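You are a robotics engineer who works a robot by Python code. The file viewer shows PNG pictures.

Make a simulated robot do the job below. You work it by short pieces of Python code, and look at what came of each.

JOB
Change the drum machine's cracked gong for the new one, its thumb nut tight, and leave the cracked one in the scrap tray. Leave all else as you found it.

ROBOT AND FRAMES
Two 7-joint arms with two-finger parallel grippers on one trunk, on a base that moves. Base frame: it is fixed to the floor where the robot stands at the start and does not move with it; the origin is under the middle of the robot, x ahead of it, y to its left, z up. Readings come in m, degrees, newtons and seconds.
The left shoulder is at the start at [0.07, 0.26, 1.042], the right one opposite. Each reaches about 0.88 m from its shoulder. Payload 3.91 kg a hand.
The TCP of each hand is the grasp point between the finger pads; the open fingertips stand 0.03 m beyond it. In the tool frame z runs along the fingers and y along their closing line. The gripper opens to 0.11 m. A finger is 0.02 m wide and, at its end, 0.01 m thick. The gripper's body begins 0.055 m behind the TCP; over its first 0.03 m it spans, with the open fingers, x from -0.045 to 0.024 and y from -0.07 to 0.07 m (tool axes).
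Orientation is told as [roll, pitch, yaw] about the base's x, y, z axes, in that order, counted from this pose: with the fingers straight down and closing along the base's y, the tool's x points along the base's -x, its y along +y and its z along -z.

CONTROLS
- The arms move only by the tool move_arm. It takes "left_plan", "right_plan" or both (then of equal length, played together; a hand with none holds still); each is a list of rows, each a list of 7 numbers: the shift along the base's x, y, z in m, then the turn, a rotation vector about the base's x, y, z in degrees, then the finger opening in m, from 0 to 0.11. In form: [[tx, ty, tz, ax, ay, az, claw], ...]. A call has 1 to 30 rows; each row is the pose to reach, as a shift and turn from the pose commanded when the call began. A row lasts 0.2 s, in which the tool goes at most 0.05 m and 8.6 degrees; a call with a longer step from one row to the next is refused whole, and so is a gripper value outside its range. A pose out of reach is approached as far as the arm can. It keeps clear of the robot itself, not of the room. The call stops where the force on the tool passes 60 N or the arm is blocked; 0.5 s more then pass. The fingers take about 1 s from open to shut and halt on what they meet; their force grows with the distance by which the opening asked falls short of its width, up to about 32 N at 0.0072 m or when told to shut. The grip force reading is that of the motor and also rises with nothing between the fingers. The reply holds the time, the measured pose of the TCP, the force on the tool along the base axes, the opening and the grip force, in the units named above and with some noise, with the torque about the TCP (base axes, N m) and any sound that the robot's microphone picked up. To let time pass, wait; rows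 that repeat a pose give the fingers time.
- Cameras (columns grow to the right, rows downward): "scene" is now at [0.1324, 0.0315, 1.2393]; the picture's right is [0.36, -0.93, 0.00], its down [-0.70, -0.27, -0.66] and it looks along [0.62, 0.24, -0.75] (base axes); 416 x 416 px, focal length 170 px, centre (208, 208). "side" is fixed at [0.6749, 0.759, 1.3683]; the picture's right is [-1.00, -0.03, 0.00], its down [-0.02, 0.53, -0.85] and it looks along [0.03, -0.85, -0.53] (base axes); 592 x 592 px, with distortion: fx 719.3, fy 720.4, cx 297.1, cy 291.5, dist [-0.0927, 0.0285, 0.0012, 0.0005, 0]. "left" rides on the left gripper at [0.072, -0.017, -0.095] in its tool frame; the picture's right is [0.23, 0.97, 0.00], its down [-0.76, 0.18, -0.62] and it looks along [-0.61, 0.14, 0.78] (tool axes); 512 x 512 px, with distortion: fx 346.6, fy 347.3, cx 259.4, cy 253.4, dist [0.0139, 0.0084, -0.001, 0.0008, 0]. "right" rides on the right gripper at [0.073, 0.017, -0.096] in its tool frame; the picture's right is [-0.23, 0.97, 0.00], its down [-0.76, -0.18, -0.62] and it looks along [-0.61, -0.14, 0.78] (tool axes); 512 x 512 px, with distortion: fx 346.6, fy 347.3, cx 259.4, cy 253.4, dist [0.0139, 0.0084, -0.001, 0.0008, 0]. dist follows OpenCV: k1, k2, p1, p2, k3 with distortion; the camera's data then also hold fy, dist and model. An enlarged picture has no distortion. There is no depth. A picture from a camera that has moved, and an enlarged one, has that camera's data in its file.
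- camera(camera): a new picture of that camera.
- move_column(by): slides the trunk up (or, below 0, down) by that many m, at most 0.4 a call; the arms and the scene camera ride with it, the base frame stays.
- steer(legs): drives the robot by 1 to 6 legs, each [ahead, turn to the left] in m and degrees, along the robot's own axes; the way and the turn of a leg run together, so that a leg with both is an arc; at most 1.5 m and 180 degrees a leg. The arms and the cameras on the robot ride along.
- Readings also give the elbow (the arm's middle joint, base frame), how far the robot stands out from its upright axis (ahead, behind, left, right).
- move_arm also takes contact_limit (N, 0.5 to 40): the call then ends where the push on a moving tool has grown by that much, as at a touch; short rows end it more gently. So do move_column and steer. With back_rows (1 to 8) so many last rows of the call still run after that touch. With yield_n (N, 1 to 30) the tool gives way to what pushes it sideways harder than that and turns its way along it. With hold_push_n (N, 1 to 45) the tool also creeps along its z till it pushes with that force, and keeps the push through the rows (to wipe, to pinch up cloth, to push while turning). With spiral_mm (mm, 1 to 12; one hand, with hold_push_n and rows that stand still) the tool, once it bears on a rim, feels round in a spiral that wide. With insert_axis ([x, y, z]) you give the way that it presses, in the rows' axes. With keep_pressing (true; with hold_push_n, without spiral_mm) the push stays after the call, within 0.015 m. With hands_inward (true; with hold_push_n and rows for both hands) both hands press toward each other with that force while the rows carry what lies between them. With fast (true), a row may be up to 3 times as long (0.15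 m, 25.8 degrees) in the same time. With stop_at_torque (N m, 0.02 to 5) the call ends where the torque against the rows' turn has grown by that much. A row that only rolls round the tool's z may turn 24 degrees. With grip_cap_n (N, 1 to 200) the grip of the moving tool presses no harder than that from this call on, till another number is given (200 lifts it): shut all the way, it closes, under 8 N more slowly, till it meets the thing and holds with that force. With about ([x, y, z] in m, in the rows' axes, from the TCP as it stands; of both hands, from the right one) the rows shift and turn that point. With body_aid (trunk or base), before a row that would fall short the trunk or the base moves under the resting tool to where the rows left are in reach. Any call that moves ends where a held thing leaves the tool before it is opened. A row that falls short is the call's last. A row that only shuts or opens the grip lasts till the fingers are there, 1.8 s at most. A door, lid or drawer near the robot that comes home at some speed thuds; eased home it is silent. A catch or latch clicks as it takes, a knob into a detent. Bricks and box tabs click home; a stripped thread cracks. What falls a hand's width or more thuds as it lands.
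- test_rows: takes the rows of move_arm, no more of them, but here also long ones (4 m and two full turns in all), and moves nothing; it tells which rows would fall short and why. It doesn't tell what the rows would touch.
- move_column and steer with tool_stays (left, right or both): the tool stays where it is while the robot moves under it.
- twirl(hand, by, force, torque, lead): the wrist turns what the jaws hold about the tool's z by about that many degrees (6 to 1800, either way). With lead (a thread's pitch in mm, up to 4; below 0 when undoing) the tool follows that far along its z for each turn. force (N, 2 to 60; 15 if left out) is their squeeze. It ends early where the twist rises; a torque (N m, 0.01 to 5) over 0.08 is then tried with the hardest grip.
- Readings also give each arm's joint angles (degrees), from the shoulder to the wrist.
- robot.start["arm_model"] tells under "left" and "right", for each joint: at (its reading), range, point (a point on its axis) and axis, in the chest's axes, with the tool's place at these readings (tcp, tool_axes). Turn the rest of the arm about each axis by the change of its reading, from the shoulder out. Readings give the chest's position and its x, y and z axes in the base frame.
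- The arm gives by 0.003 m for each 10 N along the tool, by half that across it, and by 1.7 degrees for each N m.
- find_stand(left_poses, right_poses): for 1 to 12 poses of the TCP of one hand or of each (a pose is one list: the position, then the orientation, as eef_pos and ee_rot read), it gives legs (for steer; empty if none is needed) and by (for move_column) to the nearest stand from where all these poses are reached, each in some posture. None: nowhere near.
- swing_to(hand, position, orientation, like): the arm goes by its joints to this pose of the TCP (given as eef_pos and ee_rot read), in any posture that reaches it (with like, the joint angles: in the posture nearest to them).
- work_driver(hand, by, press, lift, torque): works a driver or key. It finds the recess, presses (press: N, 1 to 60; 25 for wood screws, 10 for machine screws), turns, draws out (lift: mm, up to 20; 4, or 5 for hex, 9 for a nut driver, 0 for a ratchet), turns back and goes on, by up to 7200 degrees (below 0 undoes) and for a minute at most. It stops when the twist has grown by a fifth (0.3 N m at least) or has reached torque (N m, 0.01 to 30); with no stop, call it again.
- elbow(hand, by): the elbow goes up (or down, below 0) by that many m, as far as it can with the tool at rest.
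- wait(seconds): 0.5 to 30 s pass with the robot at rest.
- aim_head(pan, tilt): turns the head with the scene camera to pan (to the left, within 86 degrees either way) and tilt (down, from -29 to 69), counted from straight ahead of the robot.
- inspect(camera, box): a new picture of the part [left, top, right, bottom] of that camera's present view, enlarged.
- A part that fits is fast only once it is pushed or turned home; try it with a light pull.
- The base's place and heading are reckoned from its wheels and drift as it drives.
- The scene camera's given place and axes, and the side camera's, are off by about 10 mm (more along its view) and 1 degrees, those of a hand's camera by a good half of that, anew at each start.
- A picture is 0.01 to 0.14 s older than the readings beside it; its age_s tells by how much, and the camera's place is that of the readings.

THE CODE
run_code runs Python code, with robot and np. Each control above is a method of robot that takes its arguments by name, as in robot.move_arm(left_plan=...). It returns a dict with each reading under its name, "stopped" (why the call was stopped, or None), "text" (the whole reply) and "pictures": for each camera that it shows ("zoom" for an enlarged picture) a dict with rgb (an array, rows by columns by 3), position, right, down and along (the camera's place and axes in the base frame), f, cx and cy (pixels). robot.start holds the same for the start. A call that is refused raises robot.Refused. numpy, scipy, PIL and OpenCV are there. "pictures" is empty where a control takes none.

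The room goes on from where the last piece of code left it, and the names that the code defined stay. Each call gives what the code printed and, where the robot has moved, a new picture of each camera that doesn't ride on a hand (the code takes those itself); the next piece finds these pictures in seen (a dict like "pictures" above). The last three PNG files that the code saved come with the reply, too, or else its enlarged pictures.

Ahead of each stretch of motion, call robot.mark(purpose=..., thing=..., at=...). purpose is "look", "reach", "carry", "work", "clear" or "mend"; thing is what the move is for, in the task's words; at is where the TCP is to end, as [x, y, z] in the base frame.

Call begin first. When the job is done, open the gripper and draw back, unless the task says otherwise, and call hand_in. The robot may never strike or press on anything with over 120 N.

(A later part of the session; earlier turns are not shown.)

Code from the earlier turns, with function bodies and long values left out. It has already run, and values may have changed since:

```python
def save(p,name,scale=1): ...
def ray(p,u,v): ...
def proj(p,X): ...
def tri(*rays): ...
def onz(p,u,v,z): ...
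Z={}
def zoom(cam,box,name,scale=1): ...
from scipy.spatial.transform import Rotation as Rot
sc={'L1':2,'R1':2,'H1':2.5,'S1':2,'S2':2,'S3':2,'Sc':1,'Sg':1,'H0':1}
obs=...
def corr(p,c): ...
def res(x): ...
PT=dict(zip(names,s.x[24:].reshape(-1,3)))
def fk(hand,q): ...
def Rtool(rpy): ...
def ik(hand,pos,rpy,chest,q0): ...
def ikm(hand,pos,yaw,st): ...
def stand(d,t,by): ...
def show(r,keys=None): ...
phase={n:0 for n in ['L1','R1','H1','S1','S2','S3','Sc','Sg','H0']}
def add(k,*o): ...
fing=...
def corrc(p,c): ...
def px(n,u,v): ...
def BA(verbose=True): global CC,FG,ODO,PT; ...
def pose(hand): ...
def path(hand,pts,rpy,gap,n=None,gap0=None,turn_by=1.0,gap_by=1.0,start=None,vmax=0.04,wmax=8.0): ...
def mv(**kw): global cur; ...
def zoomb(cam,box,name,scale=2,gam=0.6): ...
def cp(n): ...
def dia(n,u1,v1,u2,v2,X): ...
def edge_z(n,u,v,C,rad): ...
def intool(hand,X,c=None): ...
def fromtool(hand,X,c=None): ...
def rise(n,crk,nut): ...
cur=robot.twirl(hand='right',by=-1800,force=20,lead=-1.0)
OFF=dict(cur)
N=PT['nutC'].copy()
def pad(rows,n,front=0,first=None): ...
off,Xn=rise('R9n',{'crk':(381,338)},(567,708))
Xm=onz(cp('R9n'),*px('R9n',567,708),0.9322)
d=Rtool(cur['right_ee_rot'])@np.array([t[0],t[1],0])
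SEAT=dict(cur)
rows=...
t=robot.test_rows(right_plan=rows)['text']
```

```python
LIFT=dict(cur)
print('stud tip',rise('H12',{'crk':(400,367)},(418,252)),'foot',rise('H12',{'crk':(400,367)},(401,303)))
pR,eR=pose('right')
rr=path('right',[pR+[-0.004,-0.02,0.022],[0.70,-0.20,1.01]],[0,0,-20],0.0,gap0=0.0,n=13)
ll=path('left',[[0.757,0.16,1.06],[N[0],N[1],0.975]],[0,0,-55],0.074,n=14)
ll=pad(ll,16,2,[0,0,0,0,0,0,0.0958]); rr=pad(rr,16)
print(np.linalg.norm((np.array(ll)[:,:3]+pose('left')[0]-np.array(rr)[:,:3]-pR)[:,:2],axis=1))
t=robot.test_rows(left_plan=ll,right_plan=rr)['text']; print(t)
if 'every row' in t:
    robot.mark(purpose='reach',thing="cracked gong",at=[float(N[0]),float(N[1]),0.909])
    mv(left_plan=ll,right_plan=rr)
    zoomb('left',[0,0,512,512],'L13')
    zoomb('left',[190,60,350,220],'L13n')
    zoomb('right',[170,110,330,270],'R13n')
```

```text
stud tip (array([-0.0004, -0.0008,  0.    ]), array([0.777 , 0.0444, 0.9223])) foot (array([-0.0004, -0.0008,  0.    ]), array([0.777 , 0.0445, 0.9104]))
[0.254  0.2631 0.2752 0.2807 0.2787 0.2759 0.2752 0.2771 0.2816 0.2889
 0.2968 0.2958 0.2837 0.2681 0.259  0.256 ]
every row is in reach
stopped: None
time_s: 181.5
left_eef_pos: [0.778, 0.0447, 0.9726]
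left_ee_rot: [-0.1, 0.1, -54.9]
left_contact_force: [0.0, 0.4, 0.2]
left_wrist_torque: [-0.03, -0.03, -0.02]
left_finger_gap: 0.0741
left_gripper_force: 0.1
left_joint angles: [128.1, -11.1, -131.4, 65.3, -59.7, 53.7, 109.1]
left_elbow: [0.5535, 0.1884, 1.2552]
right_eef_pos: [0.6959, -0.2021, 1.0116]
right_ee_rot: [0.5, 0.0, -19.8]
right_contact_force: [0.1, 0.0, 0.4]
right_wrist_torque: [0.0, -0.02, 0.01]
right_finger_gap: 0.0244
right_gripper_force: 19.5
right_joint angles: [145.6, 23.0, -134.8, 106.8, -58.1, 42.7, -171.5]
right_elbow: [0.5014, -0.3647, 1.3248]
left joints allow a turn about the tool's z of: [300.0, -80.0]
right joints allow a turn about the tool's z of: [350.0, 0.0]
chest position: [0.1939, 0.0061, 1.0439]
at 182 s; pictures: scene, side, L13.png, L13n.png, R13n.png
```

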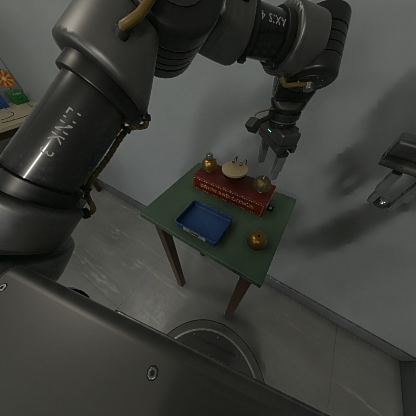

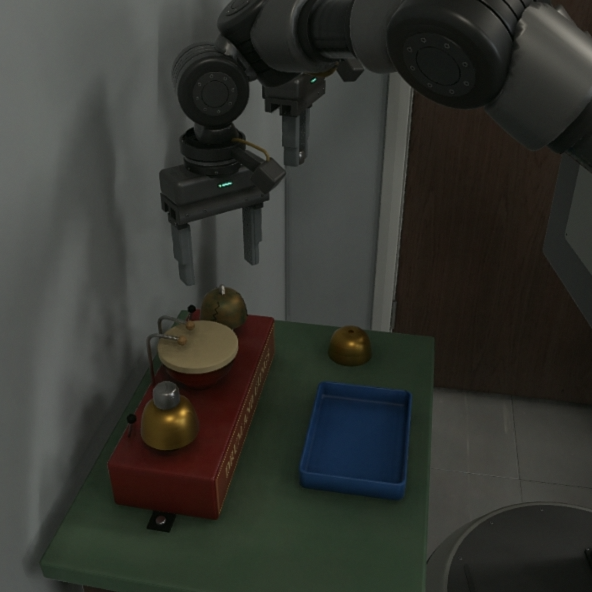

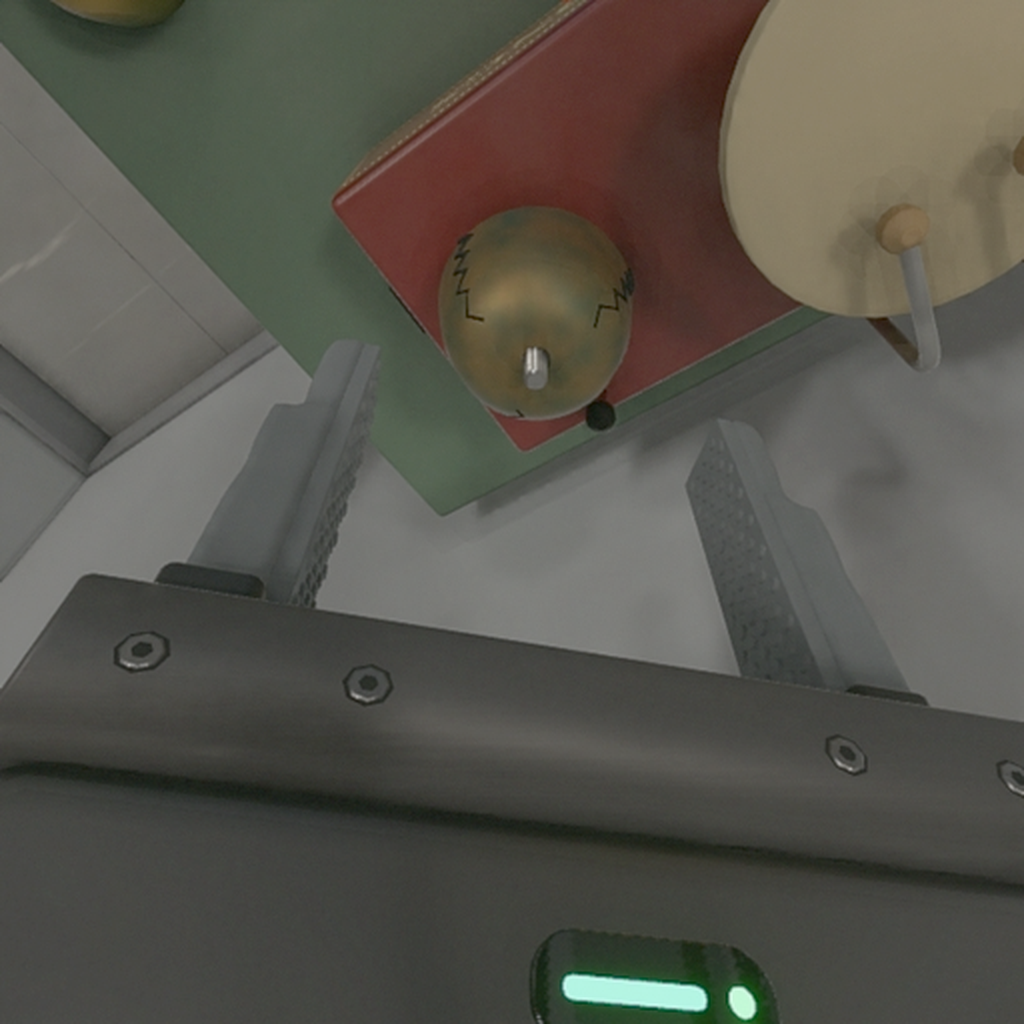

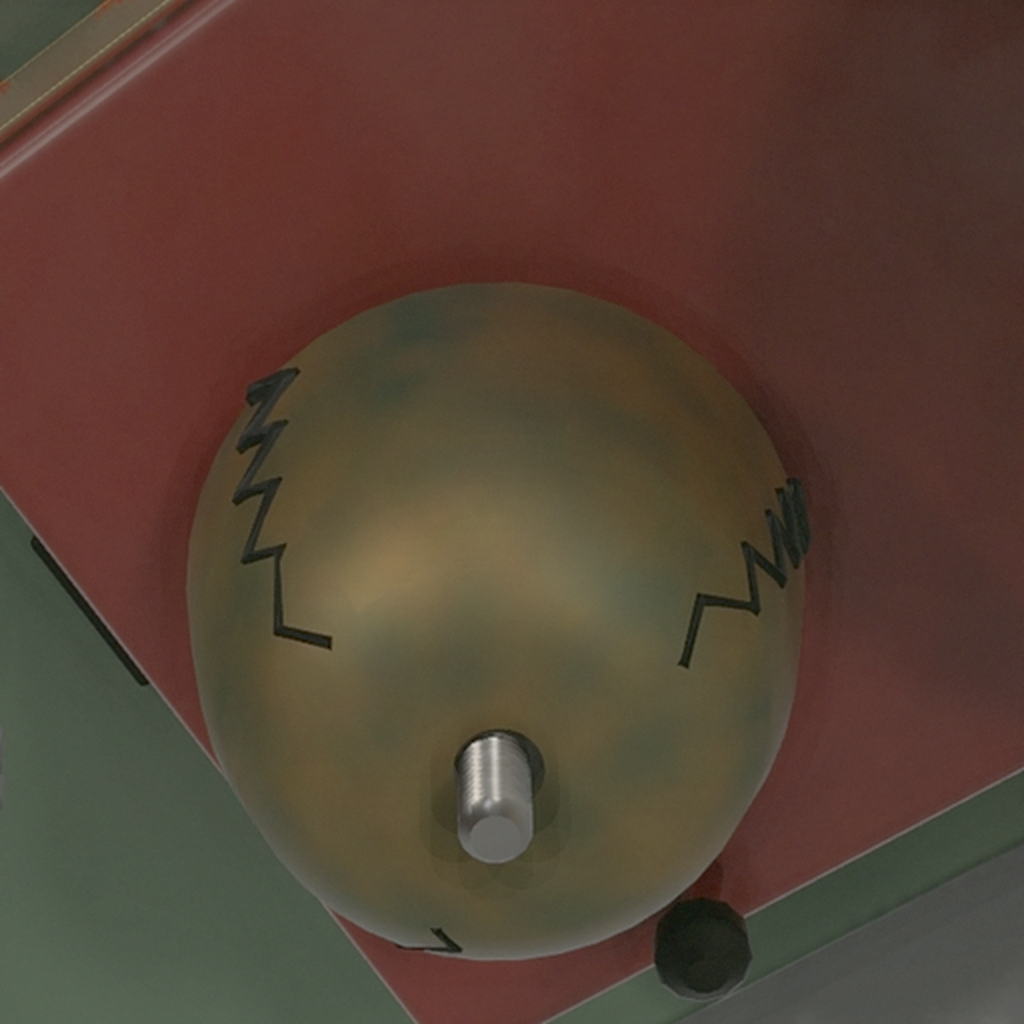

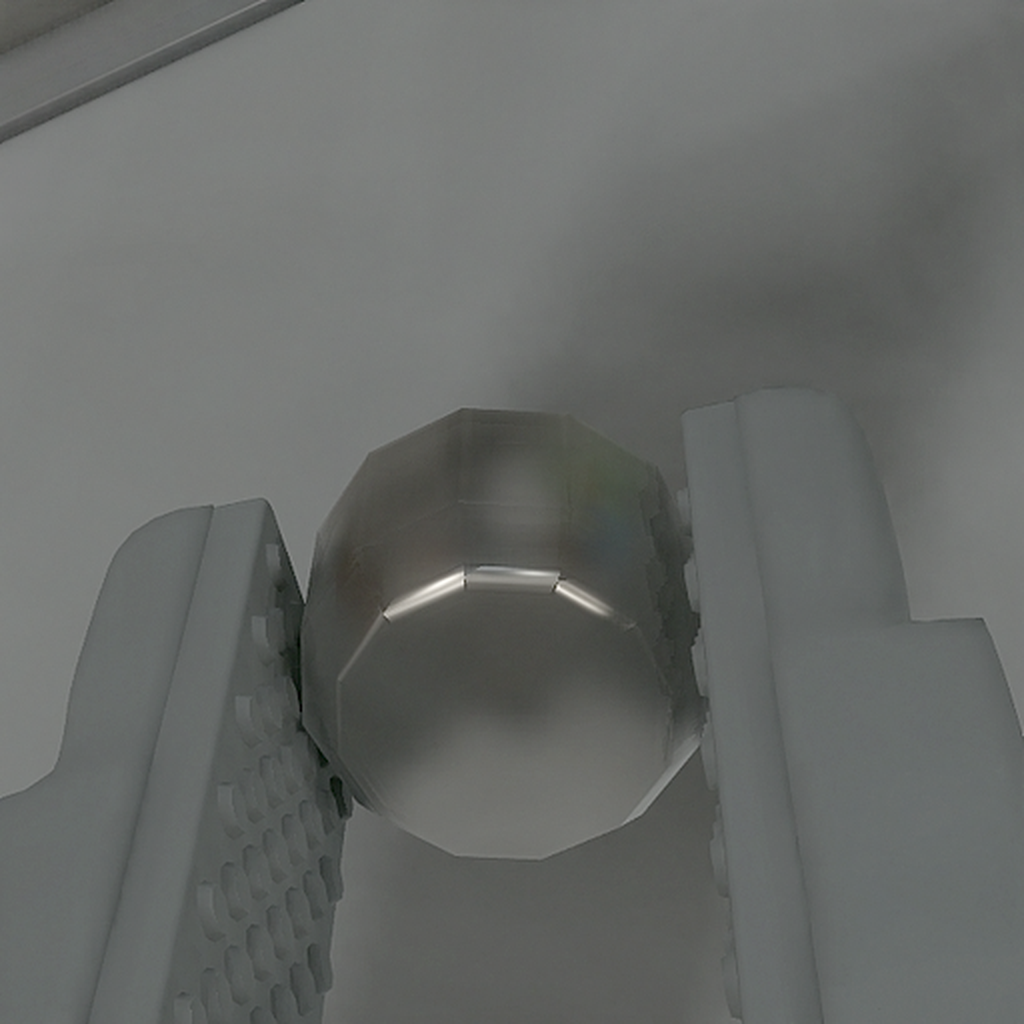

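```python
zoomb('side',[170,250,280,360],'S13',2)
add('crk',('L13n',331,643)); add('crk2',('L13n',684,665)); add('crk3',('L13n',436,930)); add('striker',('L13n',703,948))
add('ballR',('L13',902,229)); add('tFR',('L13',443,514))
add('fLT',('L8n',394,367)); add('fLB',('L8n',401,284)); add('scrL',('L8n',424,605)); add('nutG',('L8n',55,871))
add('ballR',('L8',133,347)); add('ballL',('L8',200,362))
for n in list(sc):
    pass
used=set(n for v in obs.values() for n,_,_ in v)|{f[0] for f in fing}|{'S3'}
BA(False)
print(PT['crk'],PT['crk2'],PT['crk3'])
p=cp('L13n')
print('stud tip',onz(p,*px('L13n',495,838),0.9235),'hole',onz(p,*px('L13n',500,770),0.9115))
```

```text
cost 54.18706826220429 416 odo [ 0.0018  0.0006 -0.0007] fg [-0.0003  0.0004  0.    ]
res L2 557 314 1.3
res H1 783 472 1.9
res R2n 631 724 1.1
L [-0.0049 -0.0001 -0.0125] [ 0.3526 -0.1325 -0.1494]
R [ 0.0024 -0.0015  0.0052] [-0.2003  0.721  -0.3624]
H [ 0.0068 -0.0015 -0.006 ] [-0.1179  0.3074  0.0313]
S [ 0.0036  0.0044 -0.0023] [ 0.147   0.6189 -0.2953]
hole [0.619  0.0064 0.8311] [0.0005 0.0004 0.0011]
tNR [ 0.5027 -0.0345  0.795 ] [0.0014 0.0012 0.0015]
nutC [0.7768 0.0437 0.9274] [0.0003 0.0004 0.001 ]
nutG [0.8071 0.2415 0.9274] [0.0006 0.0006 0.0011]
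[0.7603 0.0405 0.9083] [0.7804 0.0608 0.9086] [0.7855 0.0295 0.9087]
stud tip [0.7761 0.0437 0.9235] hole [0.7766 0.044  0.9115]
at 182 s; pictures: S13.png
```

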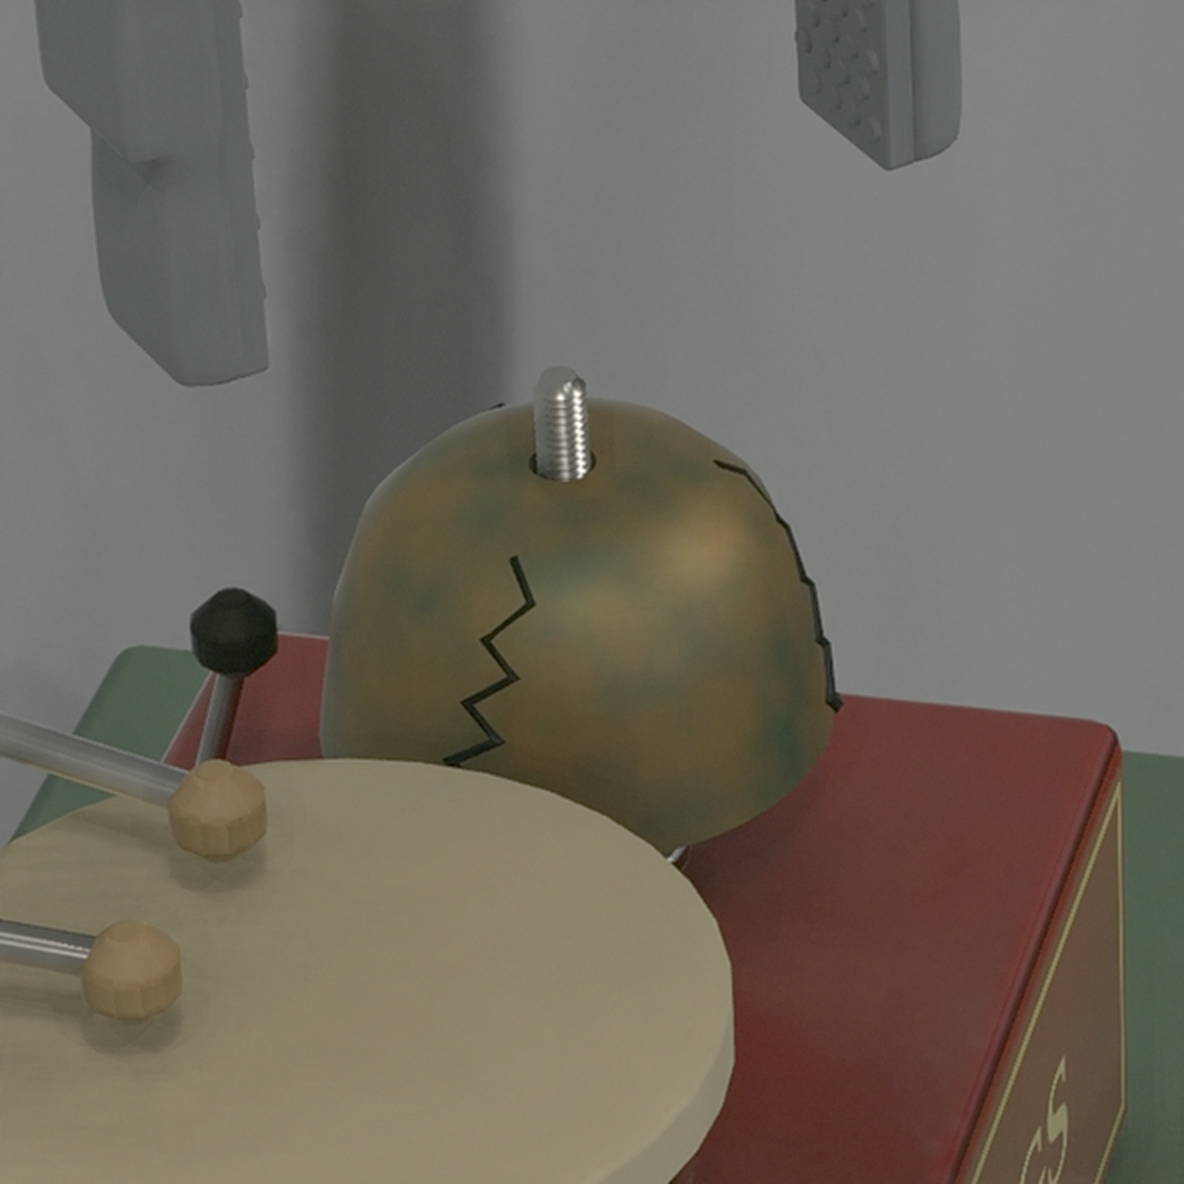

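```python
phase['S13']=0
GC=np.array([0.7766,0.0440,0.9080])
rows=path('left',[GC],[0,0,-55],0.068,n=6)
mv(left_plan=rows)
zoomb('left',[170,140,370,340],'L14n')
p=cp('L14n'); print(proj(p,[[0.7766,0.044,0.9115],[0.7766,0.044,0.9235]])*2)
```

```text
stopped: None
time_s: 183.4
left_eef_pos: [0.7755, 0.0423, 0.9088]
left_ee_rot: [0.3, 0.2, -54.8]
left_contact_force: [0.3, 0.3, 0.1]
left_wrist_torque: [-0.02, -0.02, -0.01]
left_finger_gap: 0.0683
left_gripper_force: 0.0
left_joint angles: [122.7, -9.5, -129.9, 71.0, -56.0, 44.3, 114.7]
left_elbow: [0.5717, 0.2017, 1.2244]
left joints allow a turn about the tool's z of: [300.0, -70.0]
chest position: [0.194, 0.0059, 1.0432]
[[585.169  608.1867]
 [595.4083 719.3756]]
at 183 s; pictures: scene, side, L14n.png
```

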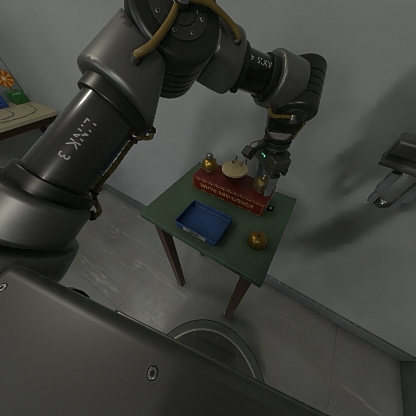

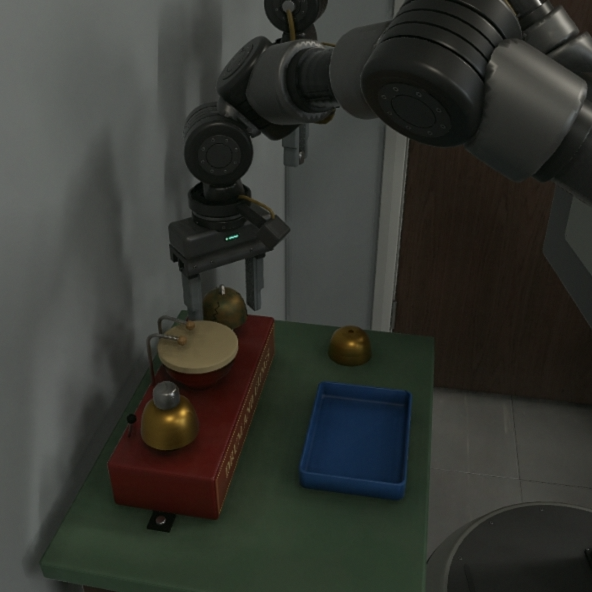

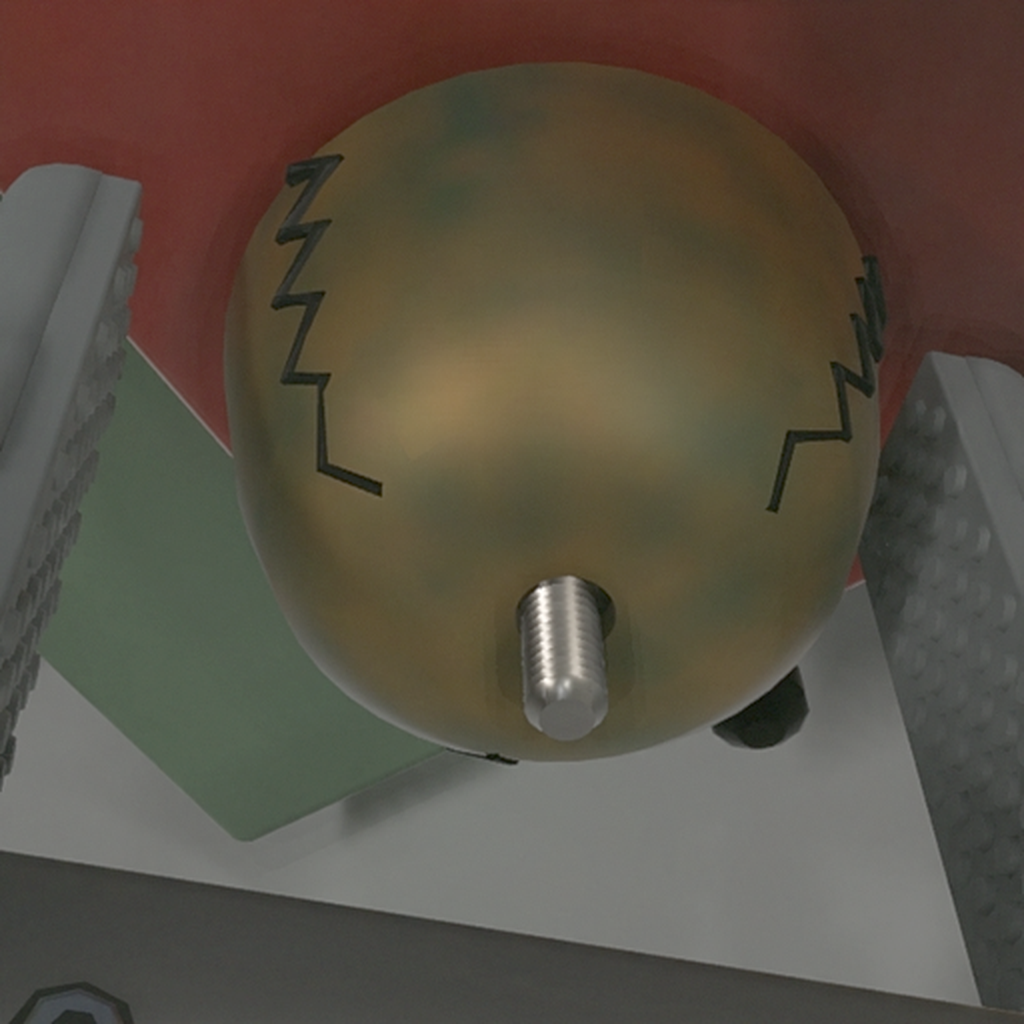

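```python
def camtool(n,hand,c):
    p=Z[n]; R=Rtool(c[hand+'_ee_rot']); t=np.array(c[hand+'_eef_pos'])
    return R.T@(np.array(p['position'])-t), R.T@np.stack([p['right'],p['down'],p['along']],1)
Z['pl0']=robot.start['pictures']['left']; Z['pr0']=robot.start['pictures']['right']
CL=[camtool('L14n','left',cur),camtool('pl0','left',robot.start)]
CR=[camtool('R12n','right',LIFT),camtool('R10n','right',SEAT),camtool('R7n','right',OFF),camtool('pr0','right',robot.start)]
for c in CL+CR: print(c[0],c[1][:,2])
samples={'L':list(CL),'R':list(CR)}
for i in range(6):
    for h,k in(('left','L'),('right','R')):
        rr_=robot.camera(camera=h); Z['tmp']=rr_['pictures'][h]
        if h+'_eef_pos' in rr_: samples[k].append(camtool('tmp',h,rr_))
        if k=='L': print(Z['tmp']['position'],rr_.get('left_eef_pos'))
```

```text
[ 0.0723 -0.0188 -0.094 ] [-0.6079  0.1398  0.7816]
[ 0.0716 -0.0168 -0.096 ] [-0.6082  0.1394  0.7814]
[ 0.0744  0.0154 -0.0973] [-0.608  -0.1393  0.7815]
[ 0.0731  0.0175 -0.0954] [-0.6088 -0.1425  0.7805]
[ 0.0726  0.0175 -0.0961] [-0.6071 -0.1429  0.7817]
[ 0.0726  0.0167 -0.0959] [-0.605  -0.1413  0.7836]
[0.7182 0.09   1.003 ] None
[0.7182 0.09   1.003 ] None
[0.7182 0.09   1.003 ] None
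[0.7182 0.09   1.003 ] None
[0.7182 0.09   1.003 ] None
[0.7182 0.09   1.003 ] None
at 183 s; pictures: none, as the robot has not moved
```

```python
def meanB(L):
    return Rot.from_matrix([np.linalg.svd(b)[0]@np.linalg.svd(b)[2] for _,b in L]).mean().as_matrix()
TB={'L':meanB(CL)@Rot.from_rotvec(CC['L'][3:]).as_matrix(),'R':meanB(CR)@Rot.from_rotvec(CC['R'][3:]).as_matrix()}
TP={}
def tray_(n,u,v):
    p=Z[n]; uu,vv=px(n,u,v); d=TB[n[0]]@np.array([(uu-p['cx'])/p['f'],(vv-p['cy'])/p['f'],1]); return d/np.linalg.norm(d)
fo={'L':[(n,u,v,a,b,0.11) for n,u,v,a,b in fing if n[0]=='L']+[('L14n',141,180,1,-1,0.0683),('L14n',930,350,1,1,0.0683)],
    'R':[(n,u,v,a,b,0.11) for n,u,v,a,b in fing if n[0]=='R']+[('R4n',203,511,1,-1,0.0329),('R4n',750,397,1,1,0.0329)]}
for k in 'LR':
    rays=[(np.array([a*0.0097,b*(g/2+0.0004),0.03]),tray_(n,u,v)) for n,u,v,a,b,g in fo[k]]
    TP[k],e=tri(*rays); print(k,TP[k],np.round(np.array(e)*1000,2))
def tz(n,u,v,z):
    d=tray_(n,u,v); o=TP[n[0]]; return o+d*(z-o[2])/d[2]
def tproj(n,X):
    p=Z[n]; c=(np.atleast_2d(X)-TP[n[0]])@TB[n[0]]; return (np.c_[c[:,0]/c[:,2]*p['f']+p['cx'],c[:,1]/c[:,2]*p['f']+p['cy']]+.5)*sc[n]-.5
# distance from the crack marks (known spacing)
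for z in(-0.002,0,0.002):
    a=tz('L14n',382,490,z); b=tz('L14n',772,510,z); print(z,np.linalg.norm(a-b),np.linalg.norm(PT['crk']-PT['crk2']),tz('L14n',566,612,z-0.003))
```

```text
L [ 0.0789 -0.0232 -0.1051] [0.11 0.18 0.05 0.19 0.17 0.15]
R [ 0.0694  0.0186 -0.0921] [0.16 0.09 0.26 0.05 0.21 0.2 ]
-0.002 0.027910427901495574 0.028567048193430648 [ 0.0009  0.0025 -0.005 ]
0 0.028451866342635274 0.028567048193430648 [-0.0007  0.003  -0.003 ]
0.002 0.02899330478377498 0.028567048193430648 [-0.0022  0.0035 -0.001 ]
at 183 s; pictures: none, as the robot has not moved
```

```python
d=Rtool(cur['left_ee_rot'])@np.array([-0.0008,0.0028,0.001]); print(d)
robot.mark(purpose='reach',thing="cracked gong",at=[0.7775,0.0443,0.908])
mv(left_plan=[[*d,0,0,0,0.064],[*d,0,0,0,0.0]],grip_cap_n=20)
zoomb('left',[170,140,370,340],'L15n')
```

```text
[ 0.0028  0.001  -0.001 ]
stopped: None
time_s: 184.5
left_eef_pos: [0.7786, 0.044, 0.9085]
left_ee_rot: [0.3, 0.2, -54.8]
left_contact_force: [0.1, 0.8, 0.2]
left_wrist_torque: [-0.01, 0.01, -0.03]
left_finger_gap: 0.056
left_gripper_force: 18.4
left_joint angles: [122.5, -9.6, -130.4, 70.3, -56.0, 44.7, 114.1]
left_elbow: [0.5733, 0.2012, 1.226]
left joints allow a turn about the tool's z of: [300.0, -70.0]
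chest position: [0.1939, 0.006, 1.0432]
at 185 s; pictures: scene, side, L15n.png
```

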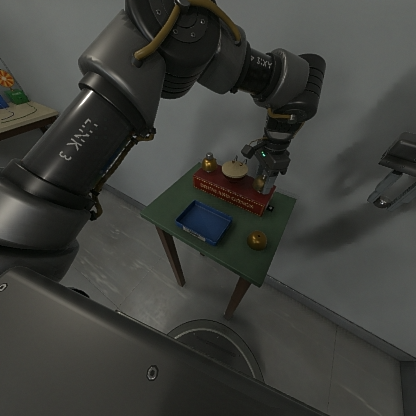

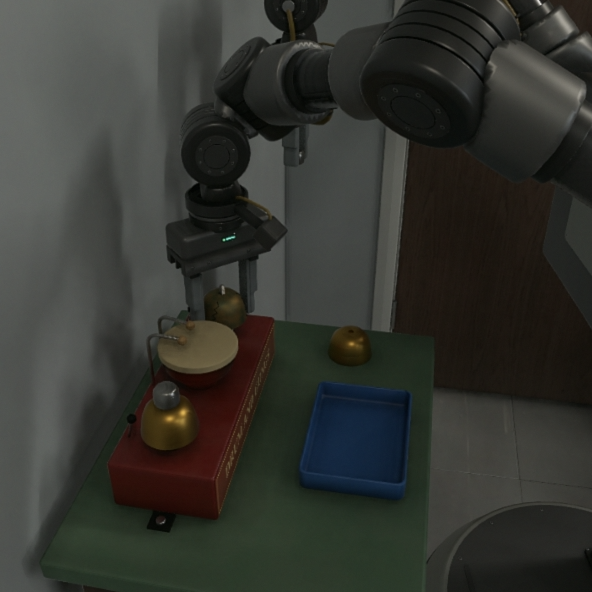

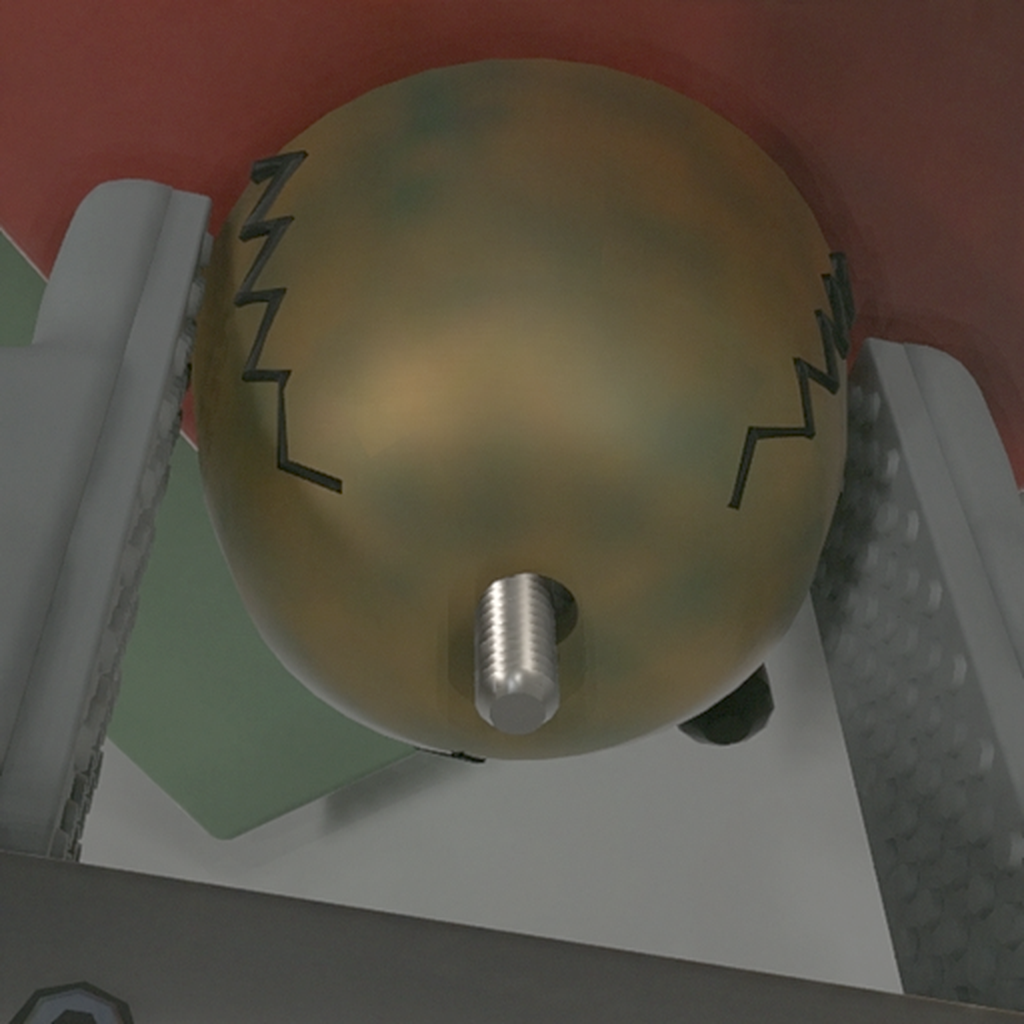

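```python
GSEAT=dict(cur)
robot.mark(purpose='carry',thing="cracked gong",at=[0.617,0.178,0.830])
mv(left_plan=[[0,0,z,0,0,0,0.0] for z in (0.003,0.008,0.013,0.018)],contact_limit=8)
zoomb('left',[170,140,370,340],'L16n')
zoomb('left',[0,0,512,512],'L16')
zoomb('side',[170,250,280,360],'S16',2); phase['S16']=0
```

```text
stopped: None
time_s: 185.9
left_eef_pos: [0.7767, 0.0446, 0.9272]
left_ee_rot: [0.3, 0.2, -54.8]
left_contact_force: [0.1, 0.0, -1.3]
left_wrist_torque: [-0.01, -0.01, -0.01]
left_finger_gap: 0.056
left_gripper_force: 19.0
left_joint angles: [124.2, -9.9, -130.3, 69.5, -57.1, 46.9, 113.1]
left_elbow: [0.568, 0.199, 1.2318]
left joints allow a turn about the tool's z of: [300.0, -70.0]
chest position: [0.1941, 0.0059, 1.0432]
at 186 s; pictures: scene, side, L16n.png, L16.png, S16.png
```

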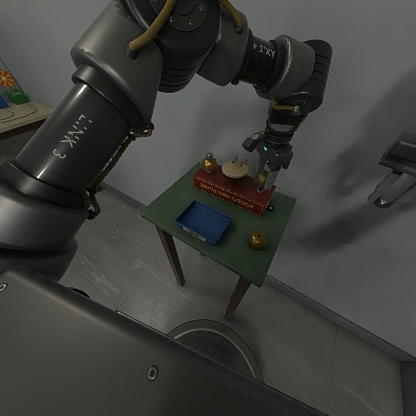

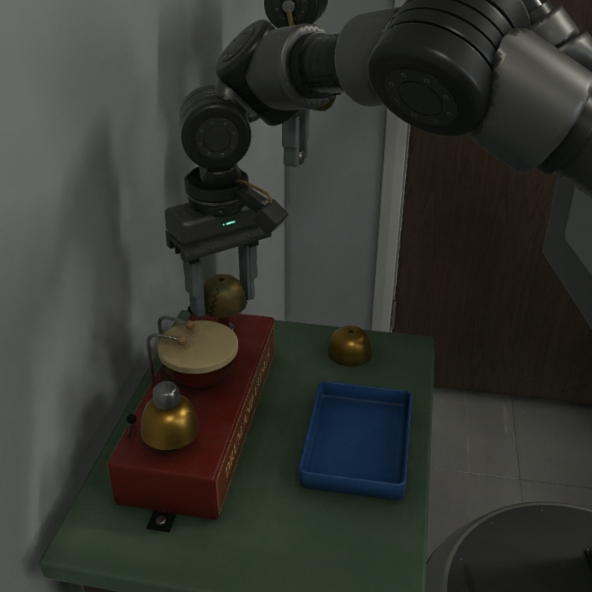

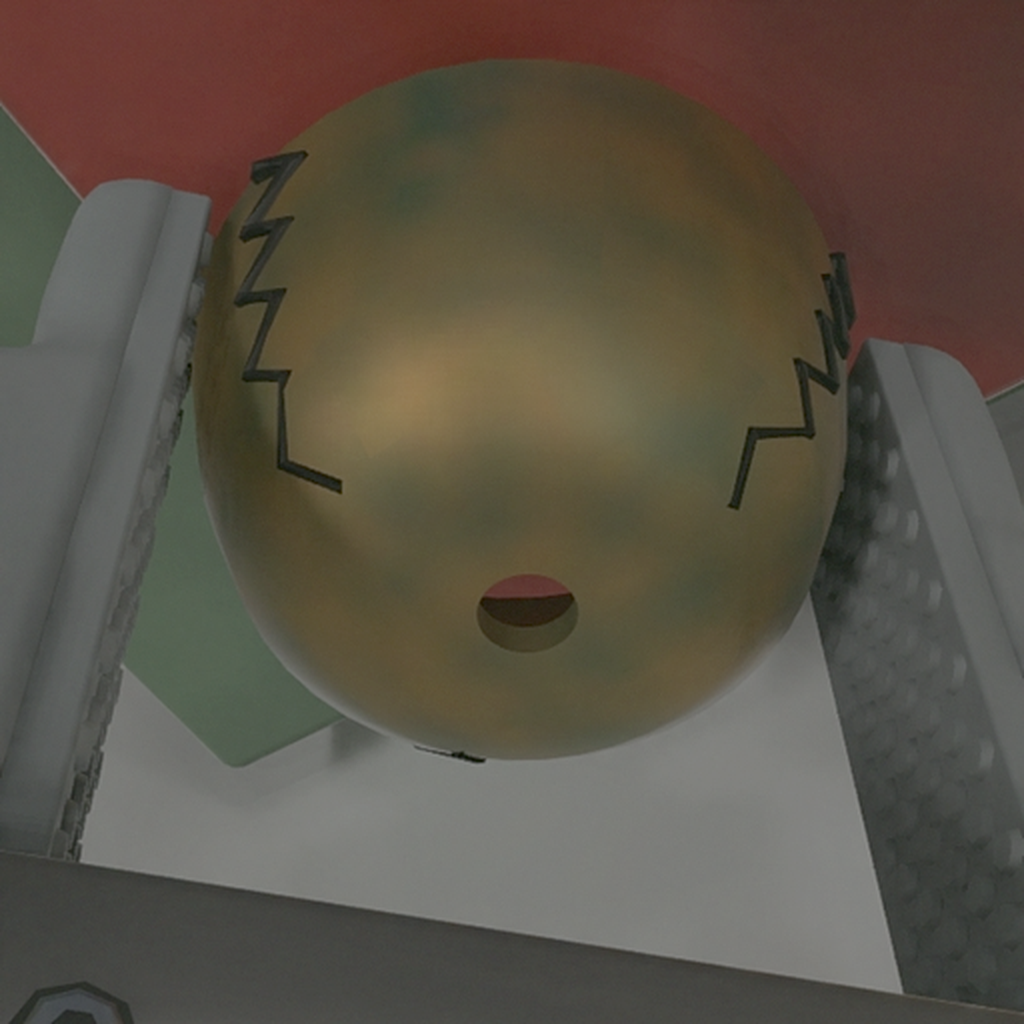

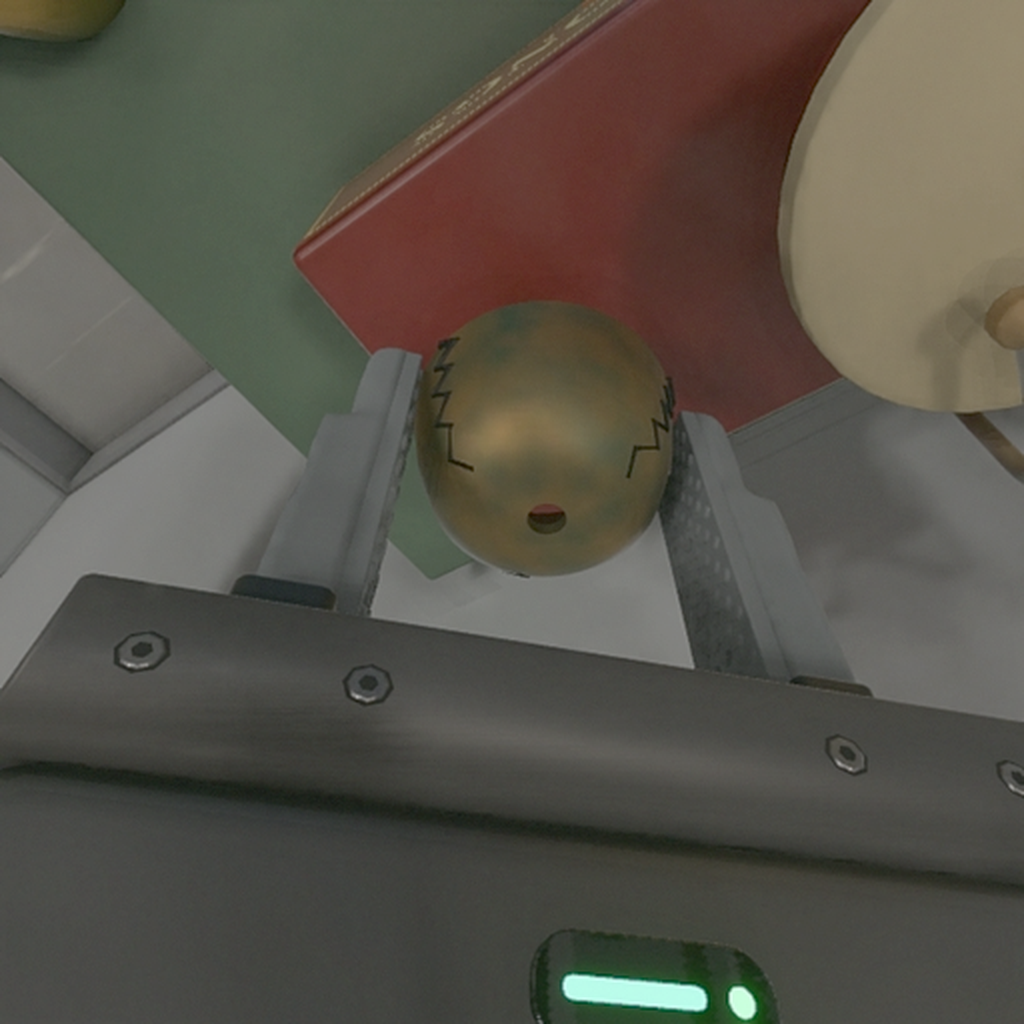

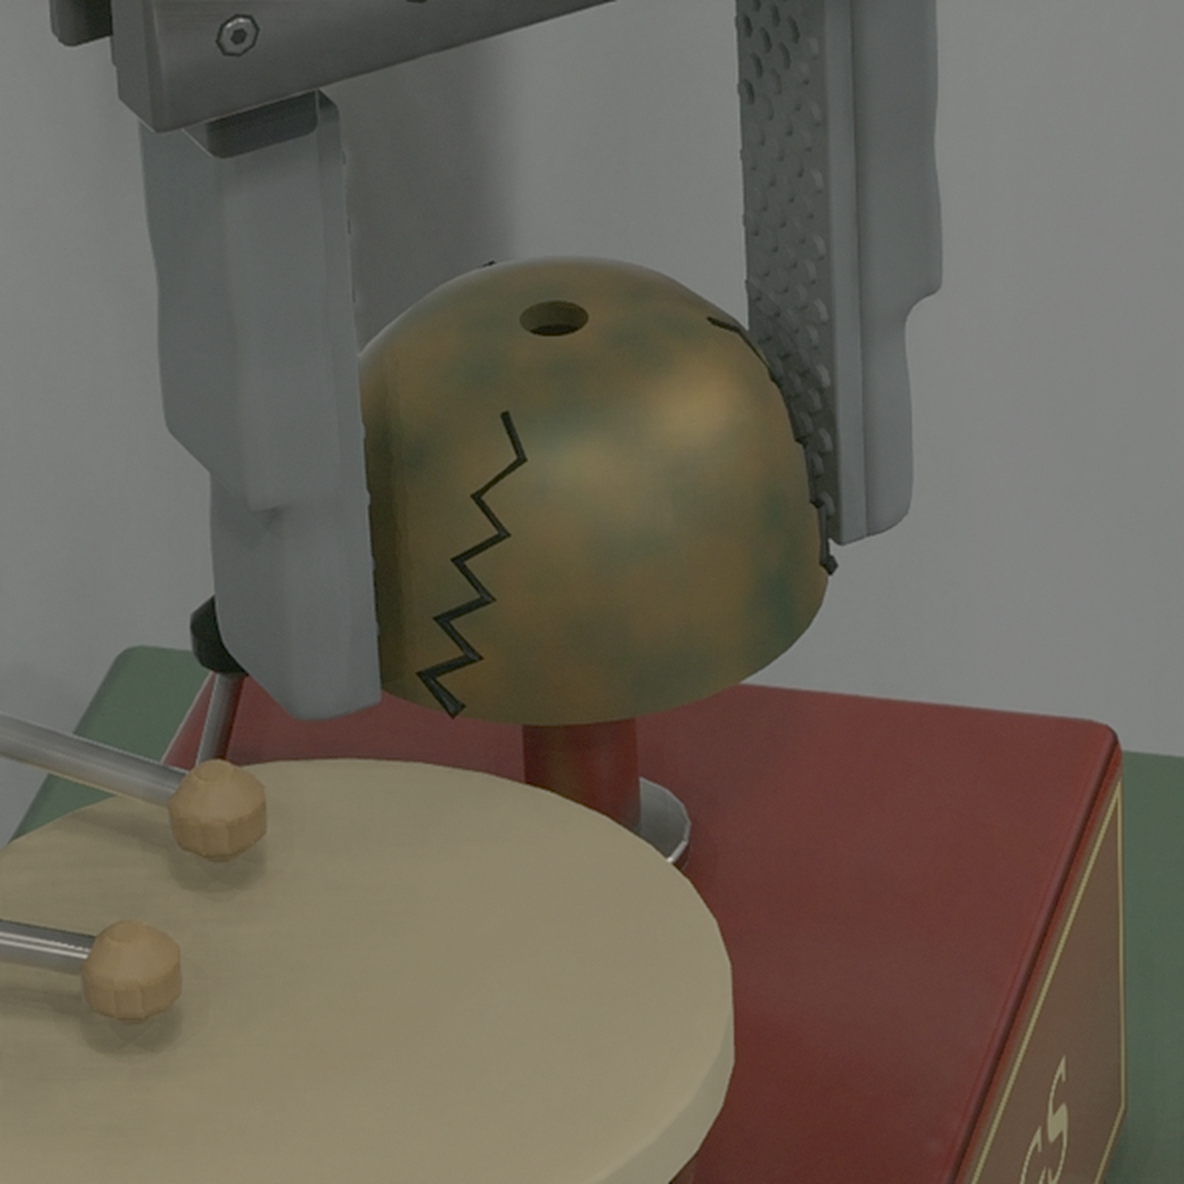

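```python
G16=dict(cur)
zoomb('scene',[240,160,290,210],'H16',2)
zoomb('left',[110,90,190,170],'L16c',2)
p0,_=pose('left')
rows=path('left',[[p0[0],p0[1],0.962],[0.76,0.053,0.982],[0.665,0.135,0.955],[0.620,0.175,0.885],[0.617,0.178,0.842]],[0,0,-45],0.0,gap0=0.0,n=15)
print(np.array(rows)[:,:3]+p0)
t=robot.test_rows(left_plan=rows)['text']; print(t)
if 'every row' in t:
    robot.mark(purpose='carry',thing="cracked gong",at=[0.617,0.178,0.830])
    mv(left_plan=rows)
    if cur['stopped'] is None:
        mv(left_plan=[[0,0,z,0,0,0,0.0] for z in (-0.004,-0.007,-0.010,-0.012,-0.014,-0.016,-0.018)],contact_limit=3)
    zoomb('left',[0,0,512,512],'L17')
    zoomb('side',[290,330,450,490],'S17',2); phase['S17']=0
```

```text
[[0.7767 0.0446 0.9323]
 [0.7767 0.0446 0.9467]
 [0.7753 0.0452 0.9675]
 [0.7561 0.0554 0.9819]
 [0.7362 0.0702 0.9797]
 [0.7146 0.089  0.9749]
 [0.6931 0.1089 0.968 ]
 [0.6736 0.1272 0.9596]
 [0.657  0.142  0.9492]
 [0.6403 0.1567 0.9309]
 [0.6266 0.1689 0.9073]
 [0.6197 0.1753 0.8828]
 [0.6176 0.1774 0.861 ]
 [0.617  0.1779 0.8468]
 [0.617  0.178  0.842 ]]
every row is in reach
stopped: None
time_s: 189.3
left_eef_pos: [0.6189, 0.179, 0.8422]
left_ee_rot: [-0.2, -0.1, -45.5]
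left_contact_force: [-0.6, -0.4, -1.6]
left_wrist_torque: [-0.01, -0.02, 0.0]
left_finger_gap: 0.056
left_gripper_force: 18.4
left_joint angles: [121.6, 19.0, -121.5, 123.7, -57.1, 14.2, 142.2]
left_elbow: [0.5657, 0.385, 1.2197]
left joints allow a turn about the tool's z of: [310.0, -30.0]
chest position: [0.194, 0.0061, 1.0431]
stopped: stopped in row 4 (left hand): the force on the tool changed by as much as was asked; the commanded pose now lies on the row's line, as far along as the tool got
time_s: 190.6
left_eef_pos: [0.6176, 0.179, 0.8338]
left_ee_rot: [-0.1, -0.1, -45.5]
left_contact_force: [0.7, 0.2, -0.7]
left_wrist_torque: [0.0, -0.02, -0.01]
left_finger_gap: 0.056
left_gripper_force: 18.7
left_joint angles: [120.5, 18.8, -121.6, 123.7, -57.1, 13.1, 142.2]
left_elbow: [0.5698, 0.3854, 1.2152]
left joints allow a turn about the tool's z of: [310.0, -30.0]
chest position: [0.194, 0.0061, 1.0431]
stopped in row 4 (left hand): the force on the tool changed by as much as was asked; the commanded pose now lies on the row's line, as far along as the tool got
at 191 s; pictures: scene, side, L16c.png, L17.png, S17.png
```

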